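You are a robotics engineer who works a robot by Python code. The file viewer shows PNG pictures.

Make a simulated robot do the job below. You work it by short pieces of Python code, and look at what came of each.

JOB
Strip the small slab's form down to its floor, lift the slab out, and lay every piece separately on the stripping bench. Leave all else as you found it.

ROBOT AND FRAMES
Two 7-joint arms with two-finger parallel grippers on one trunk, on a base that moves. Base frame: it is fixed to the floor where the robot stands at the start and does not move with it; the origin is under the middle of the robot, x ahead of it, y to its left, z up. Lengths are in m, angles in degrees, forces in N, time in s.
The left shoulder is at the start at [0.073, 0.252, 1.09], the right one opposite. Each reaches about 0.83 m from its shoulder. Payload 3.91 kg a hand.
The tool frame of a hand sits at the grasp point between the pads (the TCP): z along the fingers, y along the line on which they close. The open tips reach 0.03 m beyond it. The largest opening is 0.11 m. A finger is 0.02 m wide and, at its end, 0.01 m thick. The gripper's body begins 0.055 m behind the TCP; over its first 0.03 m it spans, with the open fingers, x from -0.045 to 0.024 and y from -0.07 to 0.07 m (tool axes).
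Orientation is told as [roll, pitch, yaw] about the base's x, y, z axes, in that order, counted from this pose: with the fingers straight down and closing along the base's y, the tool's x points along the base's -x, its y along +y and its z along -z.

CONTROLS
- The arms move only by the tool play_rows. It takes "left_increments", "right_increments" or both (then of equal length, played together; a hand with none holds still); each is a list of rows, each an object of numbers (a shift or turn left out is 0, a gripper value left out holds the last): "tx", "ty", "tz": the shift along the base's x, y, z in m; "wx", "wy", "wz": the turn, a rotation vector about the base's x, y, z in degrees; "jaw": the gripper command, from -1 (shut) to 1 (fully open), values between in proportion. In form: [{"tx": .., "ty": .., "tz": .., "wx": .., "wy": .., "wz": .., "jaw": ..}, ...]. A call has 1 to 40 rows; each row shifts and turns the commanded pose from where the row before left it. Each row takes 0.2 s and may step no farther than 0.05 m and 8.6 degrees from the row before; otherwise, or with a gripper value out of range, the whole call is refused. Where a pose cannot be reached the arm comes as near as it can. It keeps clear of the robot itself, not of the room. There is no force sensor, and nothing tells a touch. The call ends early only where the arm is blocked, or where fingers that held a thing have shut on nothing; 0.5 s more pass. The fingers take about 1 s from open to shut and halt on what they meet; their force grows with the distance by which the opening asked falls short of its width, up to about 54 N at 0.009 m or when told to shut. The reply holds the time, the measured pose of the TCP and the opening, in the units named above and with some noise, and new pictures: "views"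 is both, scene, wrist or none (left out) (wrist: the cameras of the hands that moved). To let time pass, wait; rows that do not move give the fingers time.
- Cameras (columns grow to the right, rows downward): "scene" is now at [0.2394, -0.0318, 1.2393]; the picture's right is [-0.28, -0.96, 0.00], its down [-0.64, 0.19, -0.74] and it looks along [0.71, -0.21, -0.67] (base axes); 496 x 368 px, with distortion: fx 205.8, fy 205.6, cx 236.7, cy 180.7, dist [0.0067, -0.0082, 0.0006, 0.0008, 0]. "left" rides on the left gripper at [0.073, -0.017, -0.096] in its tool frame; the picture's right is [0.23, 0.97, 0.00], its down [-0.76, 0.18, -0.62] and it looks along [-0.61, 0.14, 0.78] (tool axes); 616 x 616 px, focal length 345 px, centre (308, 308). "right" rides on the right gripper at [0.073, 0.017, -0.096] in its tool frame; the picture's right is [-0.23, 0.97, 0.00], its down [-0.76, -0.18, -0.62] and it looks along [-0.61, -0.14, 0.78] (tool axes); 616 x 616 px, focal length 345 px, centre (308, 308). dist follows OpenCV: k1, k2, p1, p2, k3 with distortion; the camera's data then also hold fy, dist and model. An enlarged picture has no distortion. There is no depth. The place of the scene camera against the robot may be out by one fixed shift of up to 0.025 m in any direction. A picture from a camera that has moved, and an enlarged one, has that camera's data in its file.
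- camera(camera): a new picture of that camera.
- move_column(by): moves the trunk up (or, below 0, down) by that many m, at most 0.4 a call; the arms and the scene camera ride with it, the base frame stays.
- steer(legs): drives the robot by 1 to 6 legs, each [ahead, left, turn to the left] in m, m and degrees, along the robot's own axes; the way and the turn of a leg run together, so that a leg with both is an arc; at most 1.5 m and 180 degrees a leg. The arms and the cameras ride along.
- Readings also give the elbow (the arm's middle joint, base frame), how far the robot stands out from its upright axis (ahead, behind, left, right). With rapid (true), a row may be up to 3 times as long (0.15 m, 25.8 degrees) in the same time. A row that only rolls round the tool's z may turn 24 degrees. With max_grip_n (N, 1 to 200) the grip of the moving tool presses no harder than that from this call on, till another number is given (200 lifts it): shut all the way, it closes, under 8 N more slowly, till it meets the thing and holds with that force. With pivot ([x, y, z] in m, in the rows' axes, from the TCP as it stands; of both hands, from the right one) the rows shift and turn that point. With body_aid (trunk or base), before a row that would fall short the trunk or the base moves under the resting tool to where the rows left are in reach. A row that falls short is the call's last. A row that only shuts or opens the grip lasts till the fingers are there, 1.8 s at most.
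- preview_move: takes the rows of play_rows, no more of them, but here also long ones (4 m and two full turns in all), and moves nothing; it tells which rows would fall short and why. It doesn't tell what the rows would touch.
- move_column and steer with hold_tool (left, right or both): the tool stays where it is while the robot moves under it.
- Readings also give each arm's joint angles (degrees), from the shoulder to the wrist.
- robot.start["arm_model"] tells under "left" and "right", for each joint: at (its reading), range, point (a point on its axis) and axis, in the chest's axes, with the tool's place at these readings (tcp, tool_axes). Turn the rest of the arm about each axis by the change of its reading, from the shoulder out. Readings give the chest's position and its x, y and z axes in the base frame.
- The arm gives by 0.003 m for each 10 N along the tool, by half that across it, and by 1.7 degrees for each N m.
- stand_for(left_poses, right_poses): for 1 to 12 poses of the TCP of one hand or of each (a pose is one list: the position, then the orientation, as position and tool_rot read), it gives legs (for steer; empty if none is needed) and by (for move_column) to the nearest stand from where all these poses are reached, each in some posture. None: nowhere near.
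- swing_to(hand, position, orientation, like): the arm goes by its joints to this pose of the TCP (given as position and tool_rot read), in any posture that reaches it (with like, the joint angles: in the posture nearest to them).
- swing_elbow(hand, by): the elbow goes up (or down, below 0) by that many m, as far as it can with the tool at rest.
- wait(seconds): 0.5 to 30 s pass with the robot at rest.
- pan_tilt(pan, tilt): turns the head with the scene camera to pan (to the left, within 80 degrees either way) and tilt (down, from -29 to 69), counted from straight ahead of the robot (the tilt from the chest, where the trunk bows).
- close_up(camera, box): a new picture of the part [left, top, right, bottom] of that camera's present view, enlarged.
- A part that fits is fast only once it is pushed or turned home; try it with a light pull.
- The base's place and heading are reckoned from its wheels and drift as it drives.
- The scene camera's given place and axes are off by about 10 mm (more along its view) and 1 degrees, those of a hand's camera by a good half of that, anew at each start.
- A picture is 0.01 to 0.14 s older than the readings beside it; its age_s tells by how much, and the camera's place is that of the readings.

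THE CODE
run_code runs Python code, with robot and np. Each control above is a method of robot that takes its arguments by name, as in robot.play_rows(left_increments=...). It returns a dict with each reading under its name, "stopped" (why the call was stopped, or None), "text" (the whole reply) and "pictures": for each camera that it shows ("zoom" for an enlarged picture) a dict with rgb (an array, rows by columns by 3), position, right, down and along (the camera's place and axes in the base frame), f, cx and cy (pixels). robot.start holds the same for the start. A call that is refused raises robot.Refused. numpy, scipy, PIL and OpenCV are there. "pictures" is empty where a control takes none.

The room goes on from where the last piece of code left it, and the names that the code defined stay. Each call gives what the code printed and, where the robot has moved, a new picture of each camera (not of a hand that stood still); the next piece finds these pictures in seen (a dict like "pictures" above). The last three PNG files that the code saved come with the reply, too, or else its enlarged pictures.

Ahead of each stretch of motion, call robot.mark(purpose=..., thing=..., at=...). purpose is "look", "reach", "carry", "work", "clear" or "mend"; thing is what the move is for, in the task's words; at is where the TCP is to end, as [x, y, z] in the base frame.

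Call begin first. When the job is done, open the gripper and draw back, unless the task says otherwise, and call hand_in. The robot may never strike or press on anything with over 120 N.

Request:
begin()

```text
The code runs in /workdir/runs/start0.
clock: 0.0
left_position: [0.4192, 0.1062, 1.0708]
left_tool_rot: [0.0, -0.1, 0.1]
left_opening: 0.1102
left_joint angles: [128.0, 28.6, -67.9, 110.9, -73.7, 111.2, -93.3]
left_elbow: [0.3732, 0.3886, 1.1388]
right_position: [0.3652, -0.2314, 1.0714]
right_tool_rot: [-0.1, 0.0, 0.0]
right_opening: 0.11
right_joint angles: [16.5, 140.7, 34.5, 127.1, -43.0, 70.5, -129.1]
right_elbow: [0.1612, -0.4497, 1.3462]
trunk travel left (down, up): [-0.354, 0.161]
robot x, y, heading: [0.001, -0.0014, 0.1]
stands out: [0.47, 0.305, 0.457, 0.527]
chest position: [0.0554, -0.0008, 1.1]
chest axes: [[0.8617, 0.0, -0.5074], [0.0, 1.0, 0.0], [0.5074, 0.0, 0.8617]]
head pan, tilt: [-16.3, 42.2]
at 0 s; pictures: scene, right, left
```

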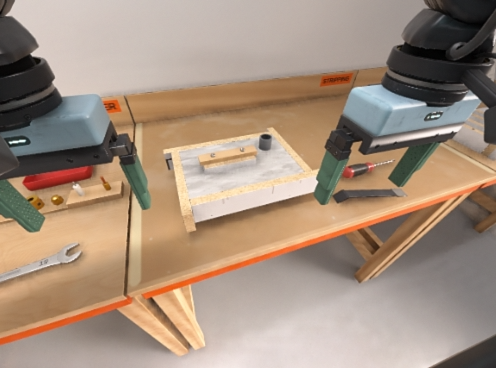

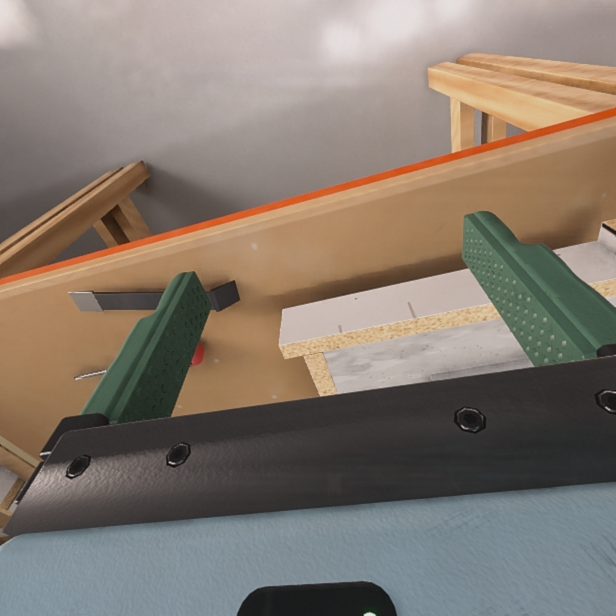

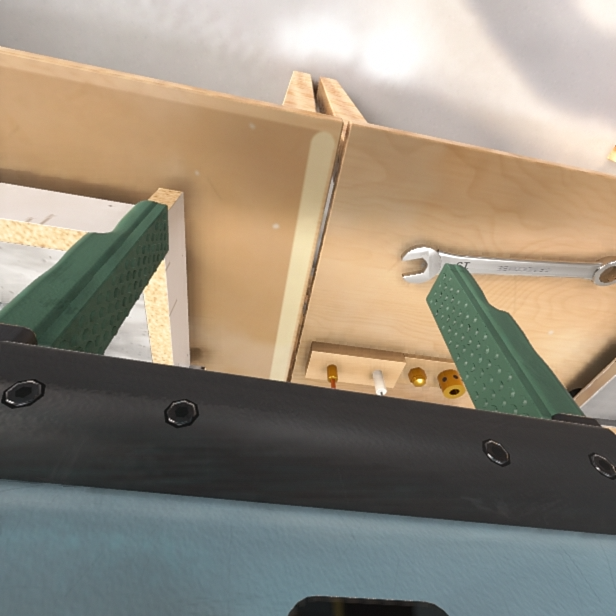

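```python
from PIL import Image
import cv2
print(robot.start.keys())
print(robot.start['text'])
print(robot.start['arm_model'])
def save(p,name):
    Image.fromarray(p['rgb']).save(name)
r=robot.close_up(camera='scene',box=[150,110,330,245])
z=r['pictures']['zoom']; print({k:v for k,v in z.items() if k!='rgb'}, z['rgb'].shape)
save(z,'a.png')
r=robot.close_up(camera='scene',box=[310,130,430,220])
save(r['pictures']['zoom'],'b.png')
r=robot.close_up(camera='scene',box=[0,0,496,368])
save(r['pictures']['zoom'],'c.png')
S0=robot.start['pictures']
for k in S0: print(k,{a:b for a,b in S0[k].items() if a!='rgb'})
```

```text
dict_keys(['stopped', 'text', 'clock', 'left_position', 'left_tool_rot', 'left_opening', 'left_joint angles', 'left_elbow', 'right_position', 'right_tool_rot', 'right_opening', 'right_joint angles', 'right_elbow', 'trunk travel left (down, up)', 'robot x, y, heading', 'stands out', 'chest position', 'chest axes', 'head pan, tilt', 'pictures', 'arm_model'])
clock: 0.0
left_position: [0.4192, 0.1062, 1.0708]
left_tool_rot: [0.0, -0.1, 0.1]
left_opening: 0.1102
left_joint angles: [128.0, 28.6, -67.9, 110.9, -73.7, 111.2, -93.3]
left_elbow: [0.3732, 0.3886, 1.1388]
right_position: [0.3652, -0.2314, 1.0714]
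right_tool_rot: [-0.1, 0.0, 0.0]
right_opening: 0.11
right_joint angles: [16.5, 140.7, 34.5, 127.1, -43.0, 70.5, -129.1]
right_elbow: [0.1612, -0.4497, 1.3462]
trunk travel left (down, up): [-0.354, 0.161]
robot x, y, heading: [0.001, -0.0014, 0.1]
stands out: [0.47, 0.305, 0.457, 0.527]
chest position: [0.0554, -0.0008, 1.1]
chest axes: [[0.8617, 0.0, -0.5074], [0.0, 1.0, 0.0], [0.5074, 0.0, 0.8617]]
head pan, tilt: [-16.3, 42.2]
{'left': {'at': [128.05, 28.57, -67.91, 110.91, -73.69, 111.18, -93.25], 'range': [[-66.0, 170.0], [-23.0, 147.0], [-147.0, 147.0], [2.0, 144.0], [-164.0, 164.0], [-115.0, 115.0], [-172.0, 172.0]], 'point': [[0.02, 0.182, 0.0], [0.02, 0.252, 0.0], [0.0891, 0.2998, 0.054], [0.2537, 0.3868, 0.1972], [0.2608, 0.2999, 0.2517], [0.2321, 0.1055, 0.3225], [0.26, 0.1055, 0.2751]], 'axis': [[0.0, -1.0, 0.0], [-0.6163, 0.0, 0.7875], [-0.6916, -0.4783, -0.5412], [0.7127, -0.3303, -0.6188], [0.1374, 0.9308, -0.3386], [0.8603, 0.0573, 0.5065], [-0.5073, 0.0002, 0.8618]], 'slides': [False, False, False, False, False, False, False], 'tcp': [0.3285, 0.1055, 0.1588], 'tool_axes': [[-0.8618, -0.0005, -0.5073], [-0.0004, 1.0, -0.0005], [0.5073, -0.0002, -0.8618]]}, 'right': {'at': [16.54, 140.7, 34.51, 127.12, -43.03, 70.46, -129.07], 'range': [[-66.0, 170.0], [-23.0, 147.0], [-147.0, 147.0], [2.0, 144.0], [-164.0, 164.0], [-115.0, 115.0], [-172.0, 172.0]], 'point': [[0.02, -0.182, 0.0], [0.02, -0.252, 0.0], [-0.002, -0.3152, 0.0741], [-0.0327, -0.4497, 0.2642], [0.0415, -0.3849, 0.2938], [0.1838, -0.232, 0.2967], [0.2117, -0.232, 0.2493]], 'axis': [[0.0, -1.0, 0.0], [-0.9586, 0.0, -0.2847], [-0.2203, -0.6334, 0.7418], [-0.6918, 0.6376, 0.339], [0.6813, 0.7319, 0.0137], [-0.669, 0.6302, -0.3941], [0.5079, 0.0003, -0.8614]], 'slides': [False, False, False, False,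 False, False, False], 'tcp': [0.2803, -0.232, 0.133], 'tool_axes': [[-0.8614, -0.0001, -0.5079], [-0.0003, 1.0, 0.0002], [0.5079, 0.0003, -0.8614]]}}
{'position': array([ 0.2394, -0.0318,  1.2393]), 'right': array([-0.2806, -0.9598,  0.    ]), 'down': array([-0.6446,  0.1885, -0.7409]), 'along': array([ 0.7112, -0.2079, -0.6716]), 'f': 561.9, 'cx': 239.2, 'cy': 193.1, 'age_s': 0.051} (369, 496, 3)
scene {'position': array([ 0.2394, -0.0318,  1.2393]), 'right': array([-0.2806, -0.9598,  0.    ]), 'down': array([-0.6446,  0.1885, -0.7409]), 'along': array([ 0.7112, -0.2079, -0.6716]), 'f': 205.8, 'cx': 236.7, 'cy': 180.7, 'fy': 205.6, 'dist': array([ 0.0067, -0.0082,  0.0006,  0.0008,  0.    ]), 'model': 'radial', 'age_s': 0.051}
right {'position': array([ 0.2917, -0.2162,  1.1686]), 'right': array([2.264e-01, 9.741e-01, 6.000e-04]), 'down': array([ 0.7615, -0.1774,  0.6233]), 'along': array([ 0.6073, -0.1407, -0.7819]), 'f': 345.4, 'cx': 308.0, 'cy': 308.0, 'age_s': 0.027}
left {'position': array([0.3456, 0.0882, 1.1654]), 'right': array([-2.274e-01,  9.738e-01, -2.000e-04]), 'down': array([0.7608, 0.1778, 0.6242]), 'along': array([ 0.6078,  0.1418, -0.7814]), 'f': 345.4, 'cx': 308.0, 'cy': 308.0, 'age_s': 0.031}
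at 0 s; pictures: a.png, b.png, c.png
```

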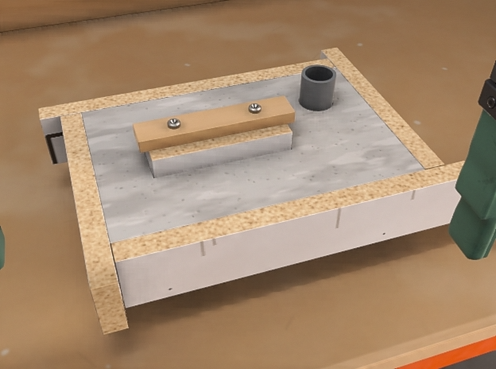

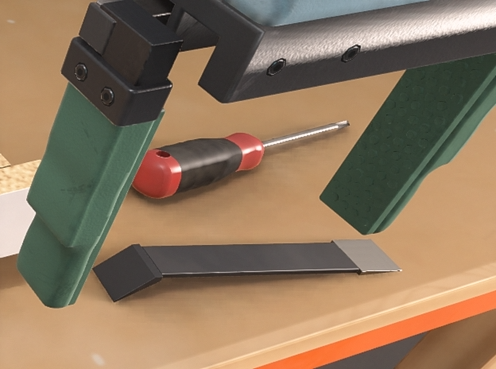

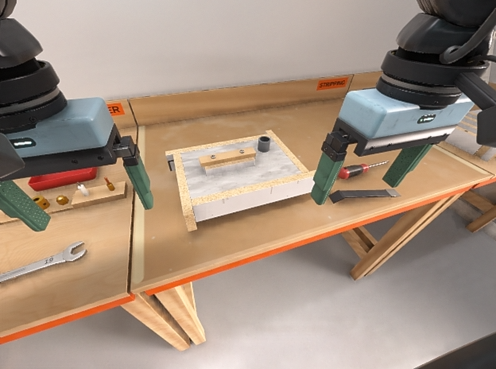

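```python
def zoom(cam,box,name,scale=2):
    r=robot.close_up(camera=cam,box=box); z=r['pictures']['zoom']
    im=Image.fromarray(z['rgb']); im=im.resize((int(im.width*scale),int(im.height*scale)),Image.LANCZOS); im.save(name)
    return z
za=zoom('scene',[155,135,235,195],'a.png')
zb=zoom('scene',[230,115,310,175],'b.png')
zc=zoom('scene',[165,180,245,240],'c.png')
```

```text
at 0 s; pictures: a.png, b.png, c.png
```

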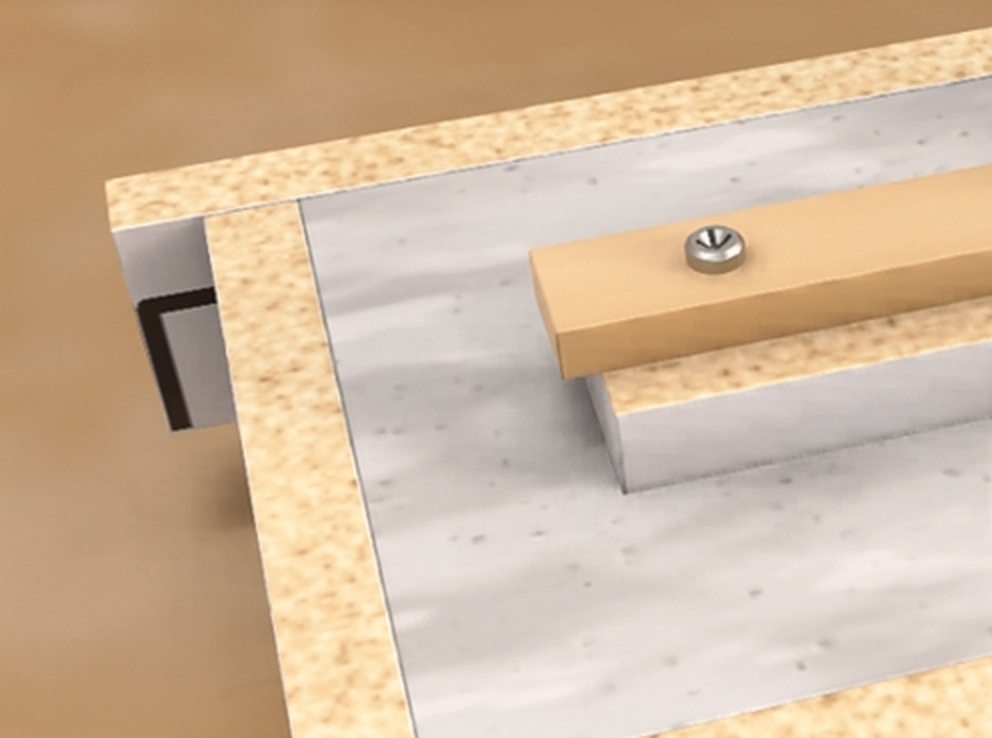

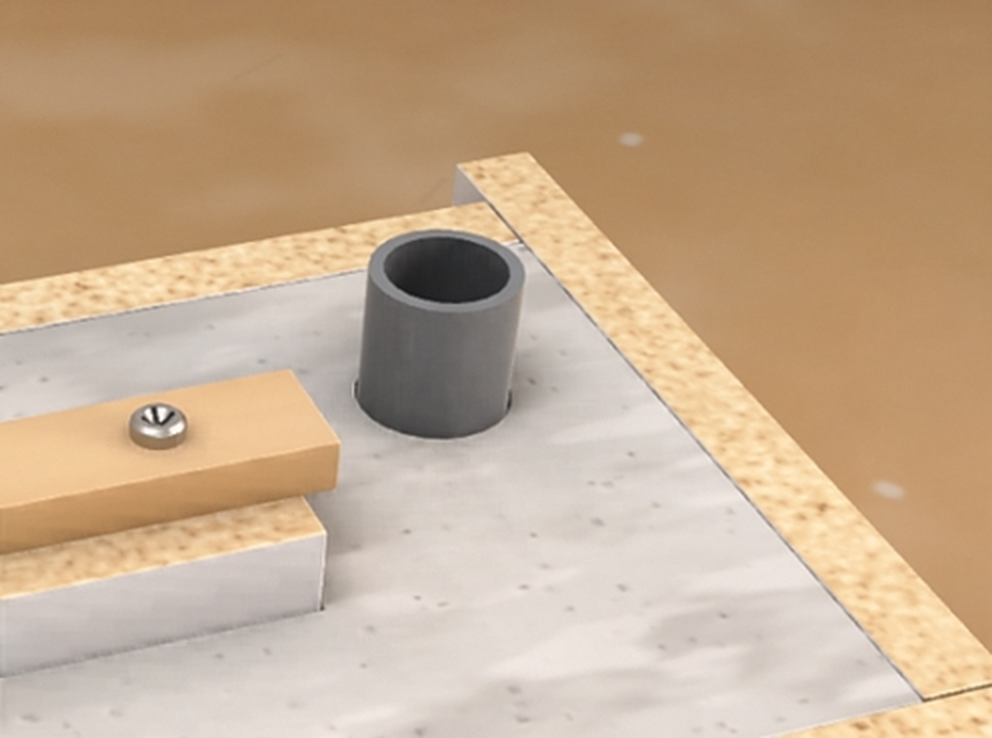

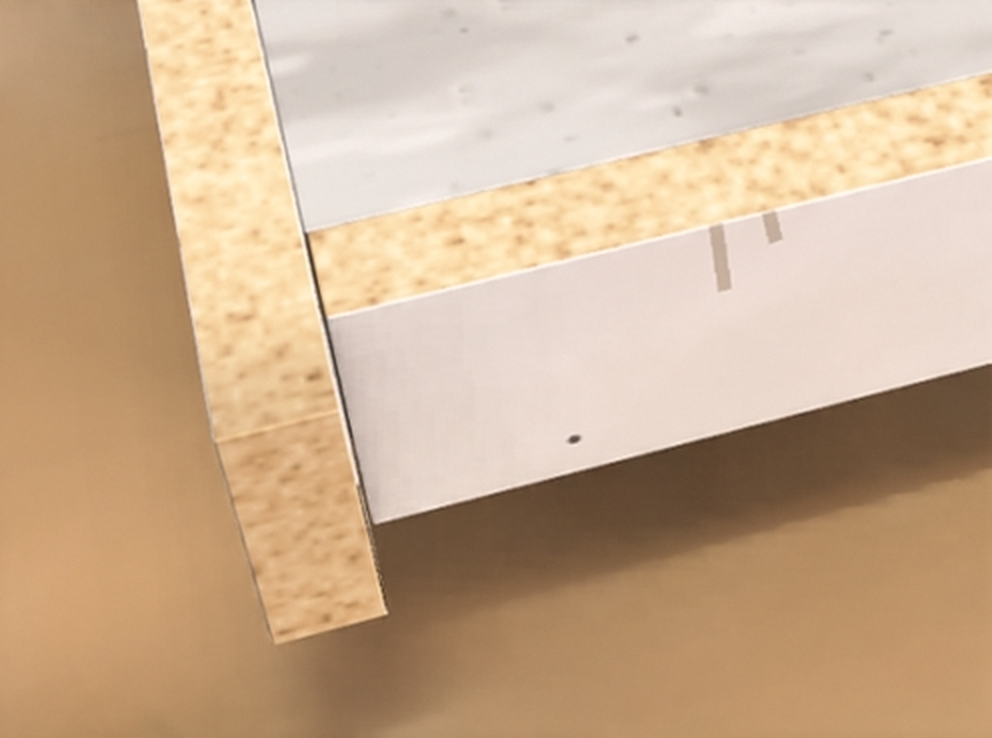

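```python
zr=zoom('right',[260,200,616,420],'a.png')
zl=zoom('left',[0,150,260,400],'b.png')
zd=zoom('scene',[250,155,330,215],'c.png')
```

```text
at 0 s; pictures: a.png, b.png, c.png
```

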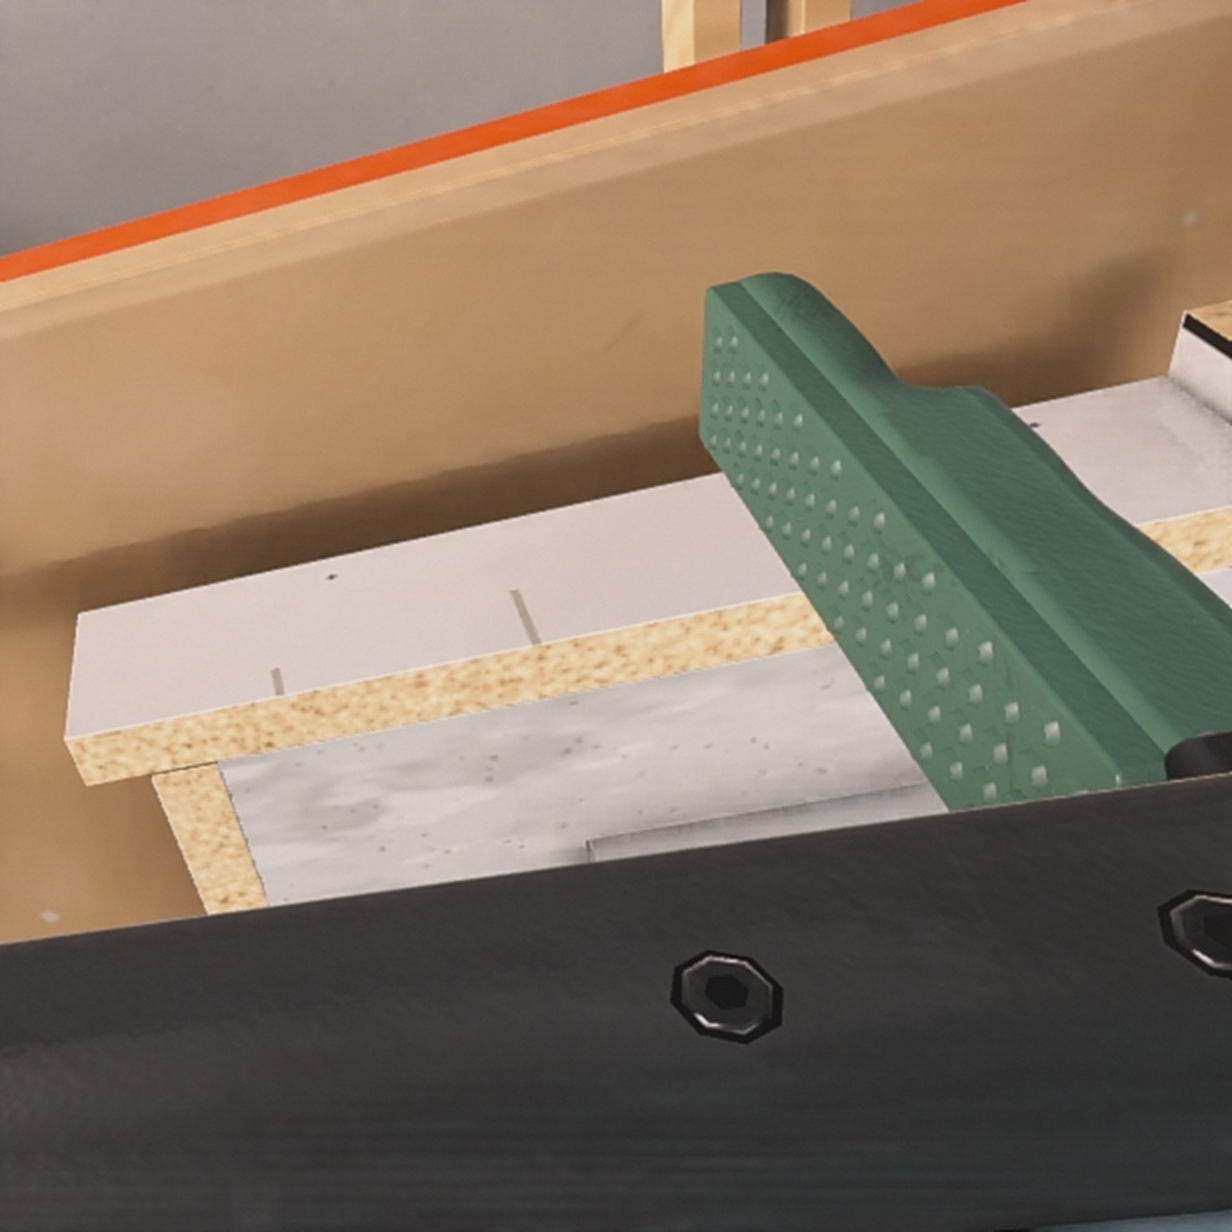

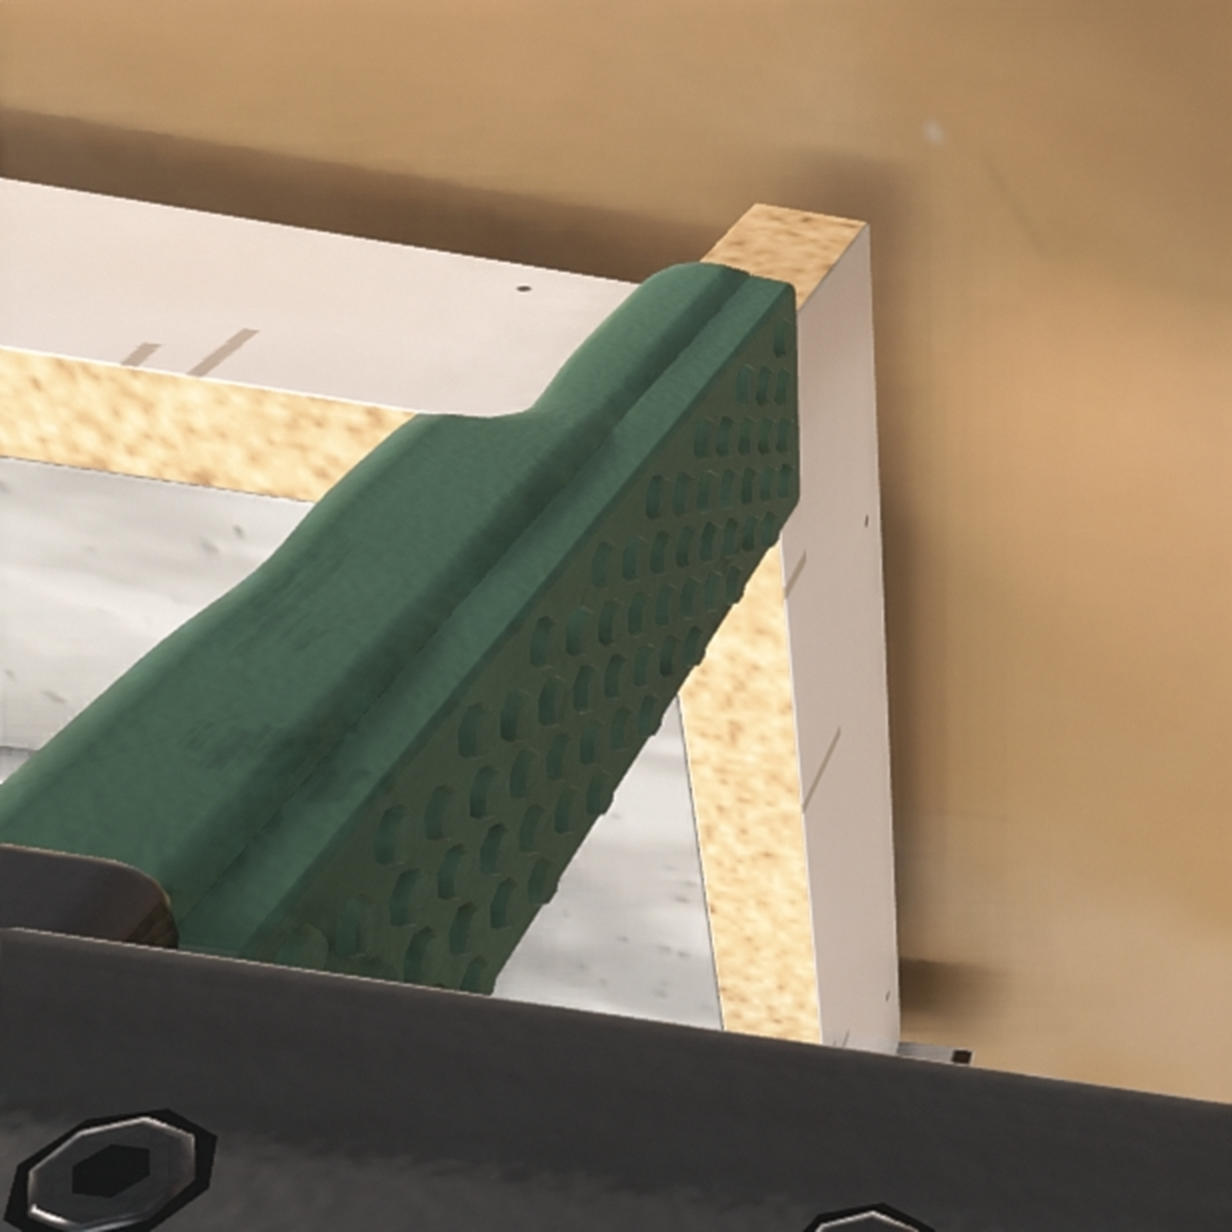

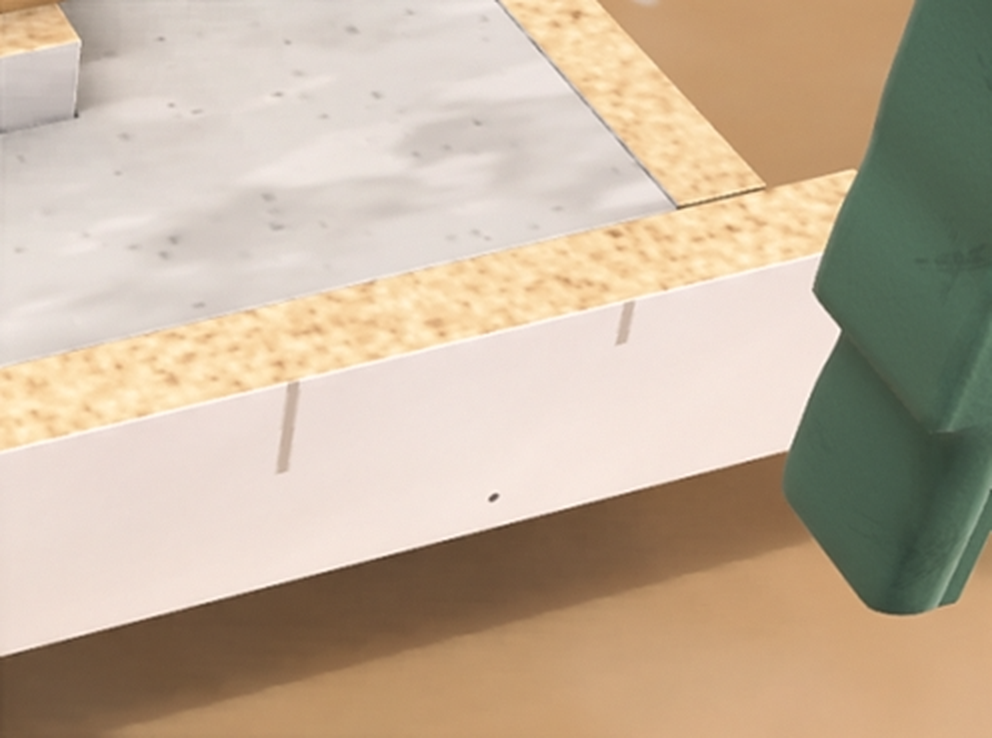

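```python
def ray(p,u,v,s=1):
    u=(u+0.5)/s-0.5; v=(v+0.5)/s-0.5
    x=(u-p['cx'])/p['f']; y=(v-p['cy'])/p.get('fy',p['f'])
    if 'dist' in p:
        K=np.array([[p['f'],0,p['cx']],[0,p['fy'],p['cy']],[0,0,1]])
        x,y=cv2.undistortPoints(np.array([[[u,v]]],float),K,np.array(p['dist']))[0,0]
    d=np.array(p['along'])+x*np.array(p['right'])+y*np.array(p['down'])
    return np.array(p['position'],float), d/np.linalg.norm(d)
def tri(*rs):
    A=np.zeros((3,3));b=np.zeros(3)
    for o,d in rs:
        M=np.eye(3)-np.outer(d,d);A+=M;b+=M@o
    X=np.linalg.solve(A,b)
    return X.round(4),[round(float(np.linalg.norm(np.cross(X-o,d))),4) for o,d in rs]
def onz(r,z):
    o,d=r; return (o+d*(z-o[2])/d[2]).round(4)
def proj(p,X,s=1):
    q=np.array(X)-p['position']; zc_=q@p['along']
    return np.array([(p['cx']+p['f']*(q@p['right'])/zc_+.5)*s-.5,(p['cy']+p.get('fy',p['f'])*(q@p['down'])/zc_+.5)*s-.5])
print('rnail',tri(ray(zr,332,577,2),ray(zd,493,497,2)))
print('lnail',tri(ray(zr,1035,426,2),ray(zl,524,288,2)),tri(ray(zr,1035,426,2),ray(zl,524,288,2),ray(zc,573,439,2)))
print('drip',tri(ray(zr,535,644,2),ray(zd,294,381,2)))
print('inner',tri(ray(zr,220,763,2),ray(zd,678,208,2)))
print('lend',tri(ray(zr,1184,312,2),ray(zl,757,204,2)),tri(ray(zr,1184,312,2),ray(zl,757,204,2),ray(zc,387,613,2)))
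print('drip l',tri(ray(zl,198,375,2),ray(zc,716,224,2)))
print('speck',tri(ray(zr,1190,218,2),ray(zl,933,131,2)))
print('speck2',tri(ray(zr,49,916,2),ray(zb,888,490,2)))
```

```text
rnail (array([ 0.4817, -0.2162,  0.9332]), [0.0063, 0.0063])
lnail (array([ 0.4857, -0.0384,  0.9055]), [0.002, 0.002]) (array([ 0.487 , -0.0446,  0.9126]), [0.0043, 0.0105, 0.0143])
drip (array([ 0.4815, -0.1752,  0.9706]), [0.0063, 0.0063])
inner (array([ 0.5005, -0.2506,  0.9721]), [0.006, 0.006])
lend (array([ 0.4667, -0.0036,  0.8963]), [0.0021, 0.0021]) (array([ 0.4684, -0.0108,  0.9041]), [0.0043, 0.0113, 0.0151])
drip l (array([ 0.5026, -0.079 ,  0.9384]), [0.0105, 0.0105])
speck (array([0.4605, 0.0165, 0.863 ]), [0.002, 0.002])
speck2 (array([ 0.6428, -0.3419,  0.8981]), [0.0074, 0.0074])
at 0 s; pictures: none, as the robot has not moved
```

```python
robot.mark(purpose='look',thing='stripping bench',at=[0.3652,-0.2314,1.0714])
r=robot.pan_tilt(pan=-50,tilt=35)
print(r['text'])
s1=r['pictures']['scene']
z1=zoom('scene',[0,0,496,368],'a.png')
z2=zoom('scene',[200,60,440,240],'b.png')
```

```text
clock: 1.4
left_position: [0.4192, 0.1062, 1.0708]
left_tool_rot: [0.0, -0.1, 0.1]
left_opening: 0.1102
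left_joint angles: [128.0, 28.6, -67.9, 110.9, -73.7, 111.2, -93.3]
left_elbow: [0.3732, 0.3886, 1.1388]
right_position: [0.3652, -0.2314, 1.0713]
right_tool_rot: [-0.1, 0.0, 0.0]
right_opening: 0.11
right_joint angles: [16.5, 140.7, 34.5, 127.1, -43.0, 70.5, -129.1]
right_elbow: [0.1612, -0.4497, 1.3462]
trunk travel left (down, up): [-0.354, 0.161]
robot x, y, heading: [0.001, -0.0014, 0.1]
stands out: [0.47, 0.305, 0.457, 0.527]
chest position: [0.0554, -0.0008, 1.1]
chest axes: [[0.8617, 0.0, -0.5074], [0.0, 1.0, 0.0], [0.5074, 0.0, 0.8617]]
head pan, tilt: [-50.0, 35.0]
at 1 s; pictures: scene, a.png, b.png
```

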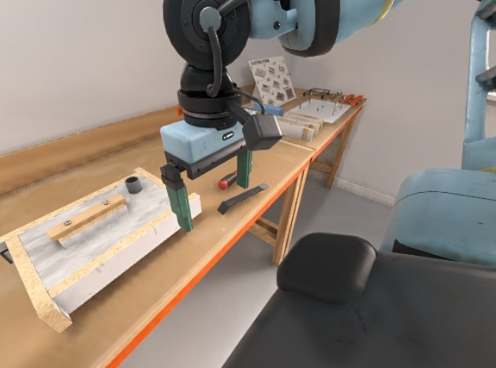

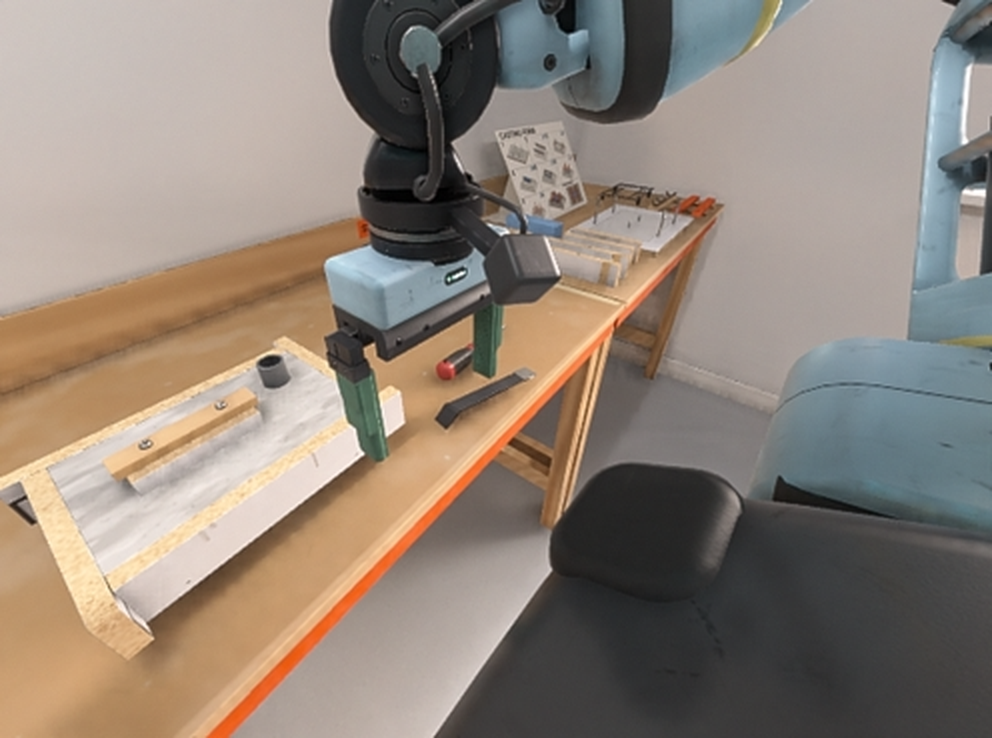

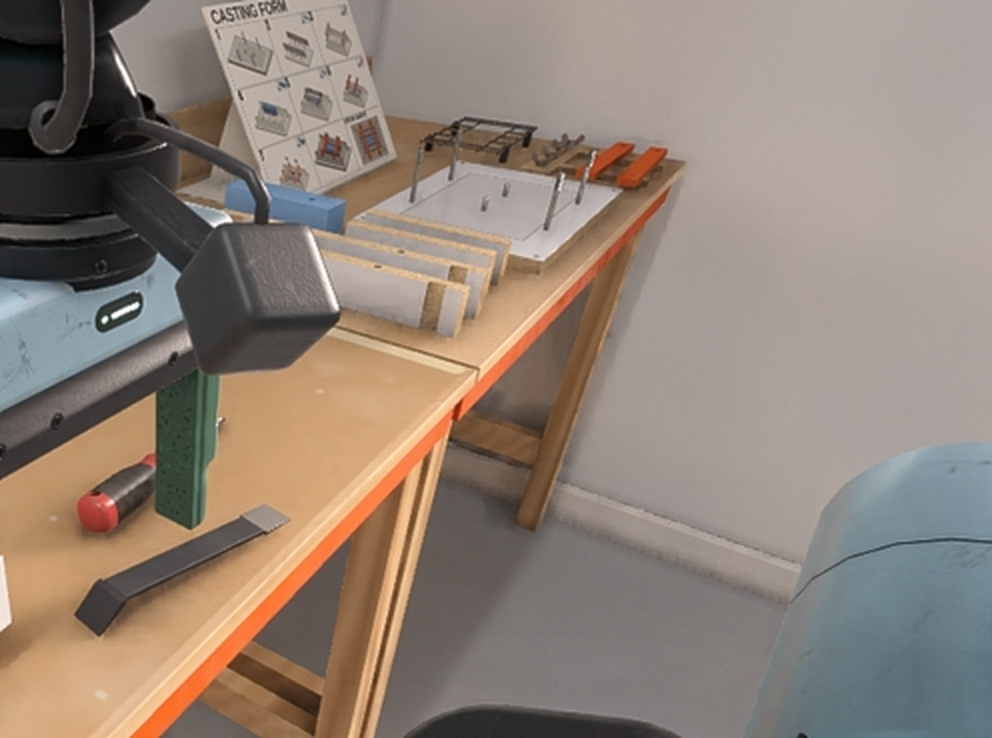

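```python
z3=zoom('scene',[150,140,290,245],'a.png')
z4=zoom('scene',[0,160,240,340],'b.png')
r=robot.pan_tilt(pan=-16,tilt=42)
s2=r['pictures']['scene']
z5=zoom('scene',[0,130,170,260],'c.png')
print({k:v for k,v in s1.items() if k!='rgb'},{k:v for k,v in s2.items() if k!='rgb'})
```

```text
{'position': array([ 0.2085, -0.0926,  1.2539]), 'right': array([-0.7658, -0.643 ,  0.    ]), 'down': array([-0.3691,  0.4396, -0.8188]), 'along': array([ 0.5266, -0.6271, -0.574 ]), 'f': 205.8, 'cx': 236.7, 'cy': 180.7, 'fy': 205.6, 'dist': array([ 0.0067, -0.0082,  0.0006,  0.0008,  0.    ]), 'model': 'radial', 'age_s': 0.039} {'position': array([ 0.2397, -0.0313,  1.2396]), 'right': array([-0.2761, -0.9611,  0.    ]), 'down': array([-0.6437,  0.1849, -0.7426]), 'along': array([ 0.7137, -0.205 , -0.6698]), 'f': 205.8, 'cx': 236.7, 'cy': 180.7, 'fy': 205.6, 'dist': array([ 0.0067, -0.0082,  0.0006,  0.0008,  0.    ]), 'model': 'radial', 'age_s': 0.038}
at 3 s; pictures: scene, a.png, b.png, c.png
```

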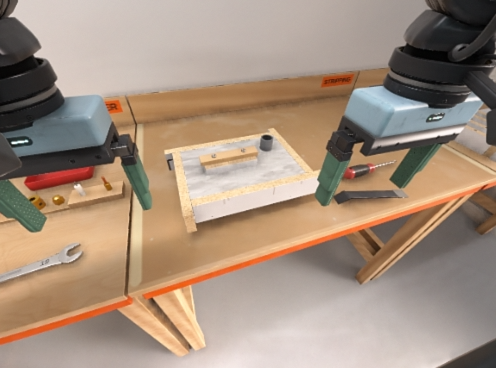

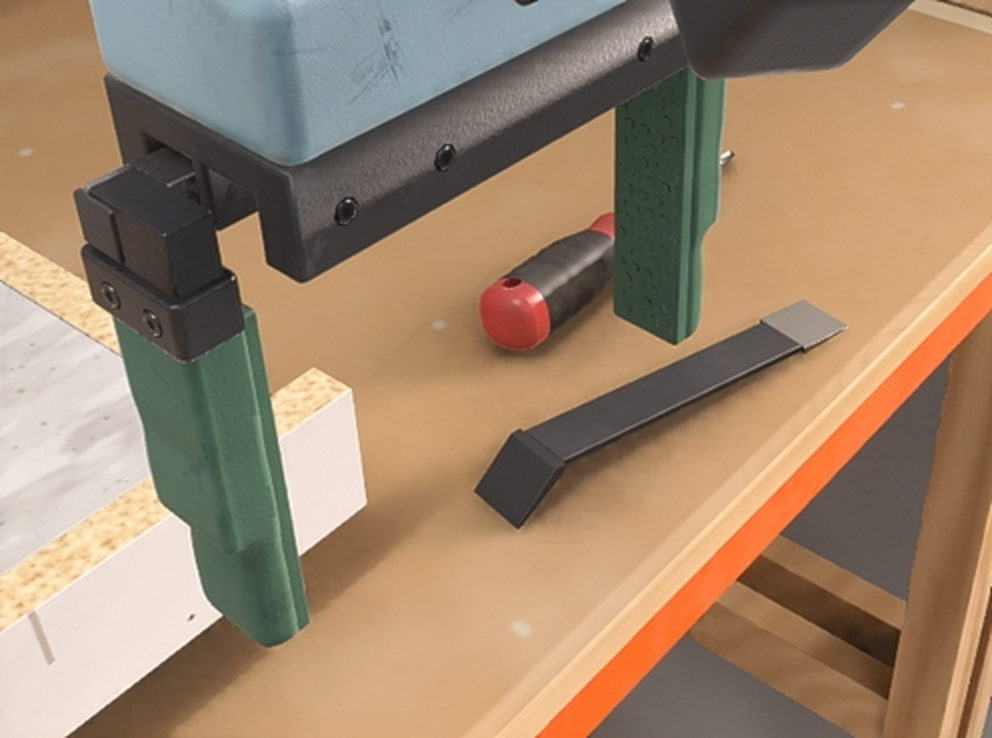

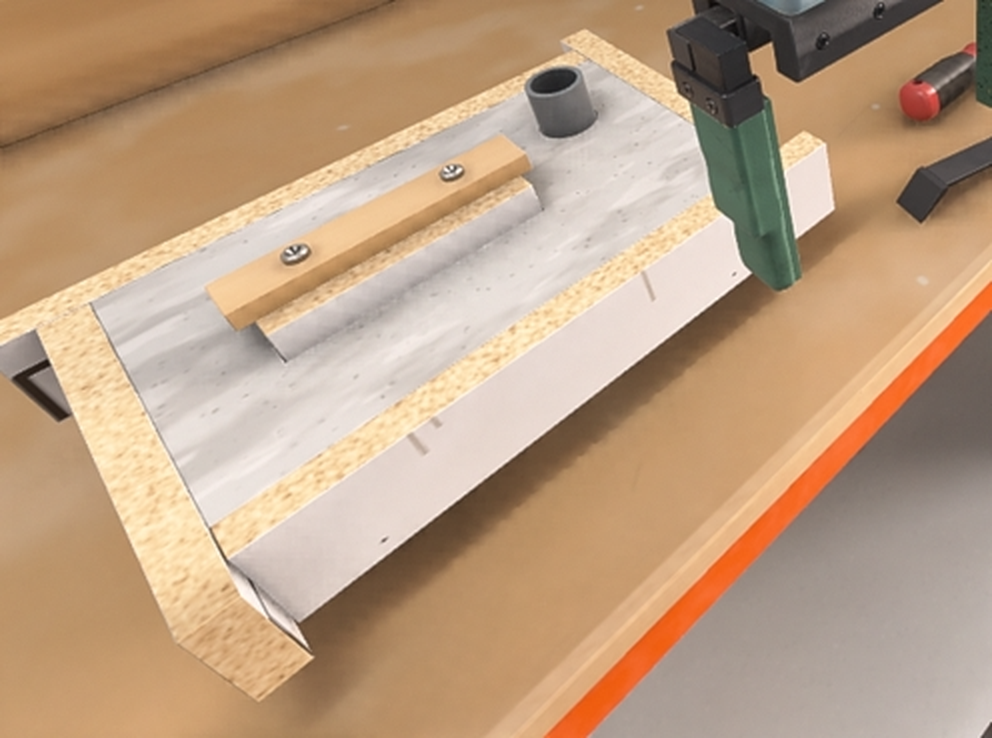

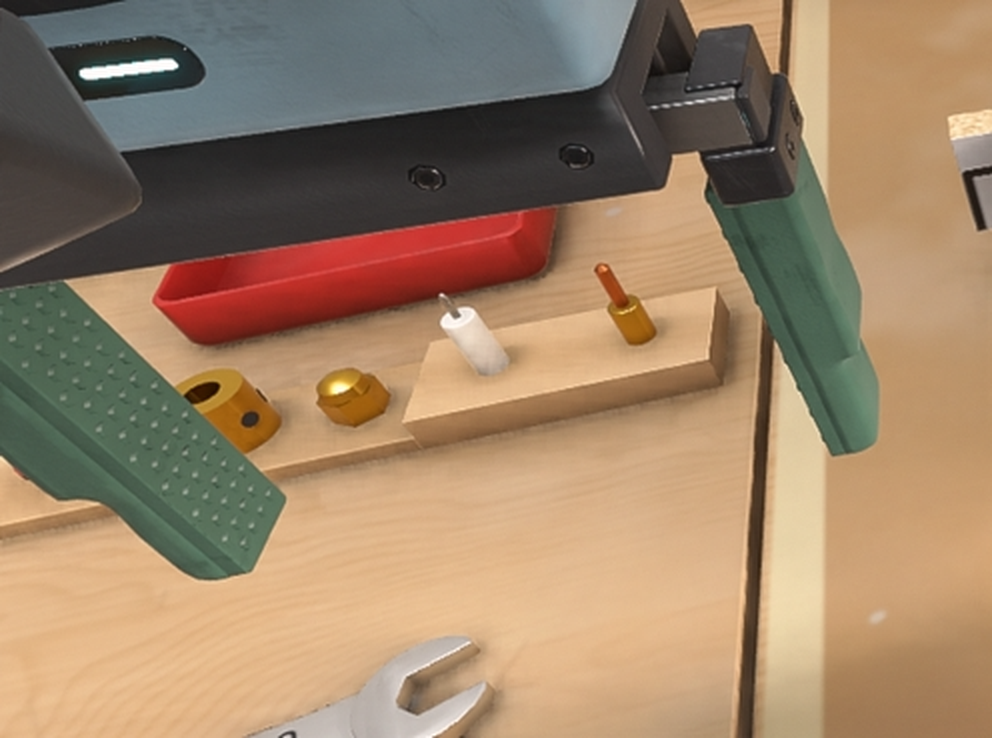

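```python
from scipy.spatial.transform import Rotation as Rot
from scipy.optimize import least_squares
R0=np.diag([-1.,1,-1])
def toolR(rot): return Rot.from_euler('xyz',rot,degrees=True).as_matrix()@R0
def rotOf(R): return Rot.from_matrix(R@R0.T).as_euler('xyz',degrees=True)
CAL={'scene':np.zeros(9),'left':np.zeros(9),'right':np.zeros(9)}
def fix(p,cam,c=None):
    c=CAL[cam] if c is None else c
    A=np.array([p['right'],p['down'],p['along']]).T
    U,_,Vt=np.linalg.svd(A);A=U@Vt
    q=dict(p); q['position']=np.array(p['position'])+A@c[:3]+c[6:9]
    A2=A@Rot.from_rotvec(c[3:6]).as_matrix()
    q['right'],q['down'],q['along']=A2.T
    return q
st=robot.start
def fing(h,sx,sy,g):
    return np.array(st[h+'_position'])+toolR(st[h+'_tool_rot'])@np.array([sx*g[0],sy*0.055,g[1]])
# form model: a along base x (away), b along base y
names=['cx','cy','yaw','W','L','t','e','zt','zb']
def fp(m,a,b,z):
    c,s=np.cos(m[2]),np.sin(m[2]); return np.array([m[0]+c*a-s*b,m[1]+s*a+c*b,z])
def P(m,n):
    cx,cy,yaw,W,L,t,e,zt,zb_=m[:9]; w=W/2;l=L/2
    D={'iNL':(-w,l,zt),'iNR':(-w,-l,zt),'iFL':(w,l,zt),'iFR':(w,-l,zt),
     'N_Lot':(-w-t,l,zt),'N_Lob':(-w-t,l,zb_),'N_Rot':(-w-t,-l-t-e,zt),'N_Rob':(-w-t,-l-t-e,zb_),'N_Rit':(-w,-l-t-e,zt),
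     'L_Not':(-w-t-e,l+t,zt),'L_Nob':(-w-t-e,l+t,zb_),'L_Nit':(-w-t-e,l,zt),'L_Nib':(-w-t-e,l,zb_),'L_Fot':(w,l+t,zt),
     'F_Lot':(w+t,l+t+e,zt),'F_Lit':(w,l+t+e,zt),'F_Lib':(w,l+t+e,zb_),'F_Rot':(w+t,-l,zt),
     'R_Fot':(w+t+e,-l-t,zt),'R_Fit':(w+t+e,-l,zt),'R_Not':(-w,-l-t,zt)}
    return fp(m,*D[n])
OBS=[]
def ob(cam,p,s,d): 
    for n,uv in d.items(): OBS.append((cam,p,s,n,uv))
ob('scene',za,2,{'F_Lot':(106,181),'F_Lit':(112,232),'F_Lib':(172,431),'L_Fot':(205,216),'iFL':(299,200),'*scrL':(715,238),'*hNL':(557,335),'*hFL':(530,253),'*hNLb':(564,379),'*bNLt':(617,416),'*bNLb':(626,492)})
ob('scene',zb,2,{'R_Fot':(528,152),'R_Fit':(457,165),'F_Rot':(485,202),'iNR':(924,699),'*scrR':(158,416),'*speck2':(888,490),'*hNR':(340,441),'*hFR':(291,369),'*bNRt':(326,533),'*bNRb':(323,609)})
ob('scene',zc,2,{'iNL':(306,232),'N_Lot':(329,317),'N_Lob':(374,524),'L_Not':(216,441),'L_Nit':(340,412),'L_Nob':(274,644),'L_Nib':(387,613),'*lnail':(573,439)})
ob('scene',zd,2,{'iNR':(678,208),'R_Not':(765,187),'N_Rit':(851,169),'*rnail':(493,497)})
ob('scene',z3,2,{'N_Rit':(314,367),'N_Rot':(352,390),'N_Rob':(367,504),'*rnail':(191,617),'*speck3':(520,628),'f:right:1:-1':(677,344),'f:right:-1:-1':(614,314),'f:right:1:1':(308,625),'*pry1':(518,529),'*pry2':(474,490),'*pry3':(848,326),'*pry4':(805,299)})
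ob('scene',z4,2,{'iFL':(91,303),'L_Fot':(36,330),'iNL':(211,528),'N_Lot':(231,559),'L_Not':(177,642),'L_Nob':(259,701),'L_Nib':(313,657),'R_Fot':(585,29),'R_Fit':(561,41),'*lnail':(384,540),'*scrL':(293,250),'*scrR':(452,170),'*bNLb':(286,361),'*bNRb':(543,208),'*hFL':(205,286),'*hNR':(528,153),'*hFR':(501,133),'*hNLb':(237,331)})
ob('scene',z5,2,{'f:left:1:1':(250,571),'f:left:-1:1':(287,497),'f:left:1:-1':(832,455),'*speck4':(877,617),'*blk1':(404,422),'*blk2':(710,359)})
ob('right',zr,2,{'N_Rob':(78,613),'N_Rot':(66,738),'N_Rit':(88,786),'R_Not':(153,775),'iNR':(220,763),'L_Nib':(1184,312),'N_Lob':(1169,376),'*rnail':(332,577),'*lnail':(1035,426),'*speck1':(1190,218),'*speck2':(49,916),'f:right:1:1':(708,289),'f:right:-1:1':(700,437)})
ob('left',zl,2,{'L_Nib':(757,204),'L_Nob':(868,224),'*lnail':(524,288),'*speck1':(933,131),'f:left:1:-1':(794,285),'f:left:-1:-1':(799,500),'F_Lib':(972,1050)})
ob('right',S0['right'],1,{'f:right:1:-1':(195,272),'f:right:-1:-1':(211,305),'*speck3':(254,246),'*pry1':(235,280),'*pry2':(240,301),'*pry3':(67,292),'*pry4':(77,311)})
ob('left',S0['left'],1,{'f:left:1:1':(443,264),'f:left:-1:1':(426,299),'*speck4':(276,226)})
def solveBA(OBS,m0,verbose=True):
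    free=sorted({o[3] for o in OBS if o[3][0]=='*'})
    free=[n for n in free if sum(o[3]==n for o in OBS)>1]
    X0=[]
    for n in free:
        rs=[ray(fix(o[1],o[0]),*o[4],o[2]) for o in OBS if o[3]==n]; X0.append(onz(rs[0],0.93))
    x0=np.r_[CAL['scene'],CAL['left'][:6],CAL['right'][:6],m0,0.01,0.03,0.87,np.ravel(X0)]
    def un(x): return {'scene':x[:9],'left':np.r_[x[9:15],0,0,0],'right':np.r_[x[15:21],0,0,0]},x[21:30],x[30:32],x[32],dict(zip(free,x[33:].reshape(-1,3)))
    def res(x,show=False):
        C,m,g,zb_,F=un(x); out=[]; cache={}
        for cam,p,s,n,uv in OBS:
            if n[0]=='*':
                if n not in F: continue
                X=F[n]
            elif n[:2]=='f:':
                _,h,a,b=n.split(':'); X=fing(h,int(a),int(b),g)
            else: X=P(m,n)
            if id(p) not in cache: cache[id(p)]=fix(p,cam,C[cam])
            q=cache[id(p)]
            dist=np.linalg.norm(X-q['position'])
            e=(proj(q,X,s)-uv)/(q['f']*s)*dist
            if show and np.linalg.norm(e)>0.0008: print(cam,n,(e*1000).round(1))
            out+=list(e/(0.0007 if n[0]=='f' else 0.0004))
        out+=list(x[:3]/0.01)+list(x[3:6]/0.017)+list(x[6:9]/0.015)
        for k in (9,15): out+=list(x[k:k+3]/0.005)+list(x[k+3:k+6]/0.01)
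        out+=[(g[0]-0.01)/0.001,(g[1]-0.03)/0.001]
        out+=[(F[n][2]-zb_)/0.0005 for n in F if n.startswith('*speck')]
        return np.array(out)
    r=least_squares(res,x0,loss='soft_l1',x_scale=0.01)
    C,m,g,zb_,F=un(r.x)
    if verbose:
        res(r.x,True); print(r.cost); print({k:v.round(4) for k,v in C.items()}); print(dict(zip(names,m.round(4))),g,zb_)
        for n in F: print(n,F[n].round(4))
    return C,m,zb_,F
C,M,ZB,F=solveBA(OBS,[0.58,-0.14,0,0.17,0.25,0.018,0.025,0.95,0.897])
```

```text
scene *bNRb [ 0. -1.]
scene N_Lot [-0.8  0.5]
scene f:right:1:1 [ 1.9 -1.3]
scene L_Fot [ 0.6 -1. ]
scene iNL [-0.9 -0.2]
scene N_Lot [-2.2  1. ]
scene L_Nib [ 1.5 -0.8]
scene f:left:1:-1 [-1.   0.1]
right f:right:-1:-1 [0.9 0.1]
52.97885358039497
{'scene': array([ 0.0048,  0.0039, -0.0092, -0.0196, -0.0025, -0.0087, -0.0048,
        0.0167, -0.0007]), 'left': array([-0.    ,  0.0035,  0.0055,  0.0096,  0.0032,  0.0027,  0.    ,
        0.    ,  0.    ]), 'right': array([-0.0051, -0.0019,  0.0012,  0.0033, -0.0063, -0.0028,  0.    ,
        0.    ,  0.    ])}
{'cx': np.float64(0.5985), 'cy': np.float64(-0.1285), 'yaw': np.float64(0.0441), 'W': np.float64(0.1693), 'L': np.float64(0.2593), 't': np.float64(0.019), 'e': np.float64(0.0181), 'zt': np.float64(0.9385), 'zb': np.float64(0.885)} [0.00940228 0.02986744] 0.8499001998720095
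*bNLb [ 0.5679 -0.0449  0.9404]
*bNRb [ 0.5751 -0.1648  0.9393]
*hFL [ 0.6068 -0.0365  0.9674]
*hFR [ 0.611  -0.1689  0.9694]
*hNLb [ 0.5799 -0.0376  0.9583]
*hNR [ 0.5929 -0.1728  0.9633]
*lnail [ 0.4909 -0.0394  0.8937]
*pry1 [ 0.4755 -0.3485  0.8522]
*pry2 [ 0.5048 -0.3537  0.8506]
*pry3 [ 0.4469 -0.5352  0.8558]
*pry4 [ 0.4784 -0.5498  0.8475]
*rnail [ 0.4994 -0.2233  0.8931]
*scrL [ 0.5939 -0.0686  0.9732]
*scrR [ 0.6023 -0.1394  0.9686]
*speck1 [0.4648 0.0166 0.8498]
*speck2 [ 0.6838 -0.3667  0.85  ]
*speck3 [ 0.4424 -0.3153  0.8498]
*speck4 [0.4989 0.0934 0.85  ]
at 3 s; pictures: none, as the robot has not moved
```

```python
CAL.update(C)
z6=zoom('scene',[155,143,191,175],'a.png')
z7=zoom('right',[560,200,616,270],'b.png',1.5)
z8=zoom('left',[160,325,230,385],'c.png',1.5)
```

```text
at 3 s; pictures: a.png, b.png, c.png
```

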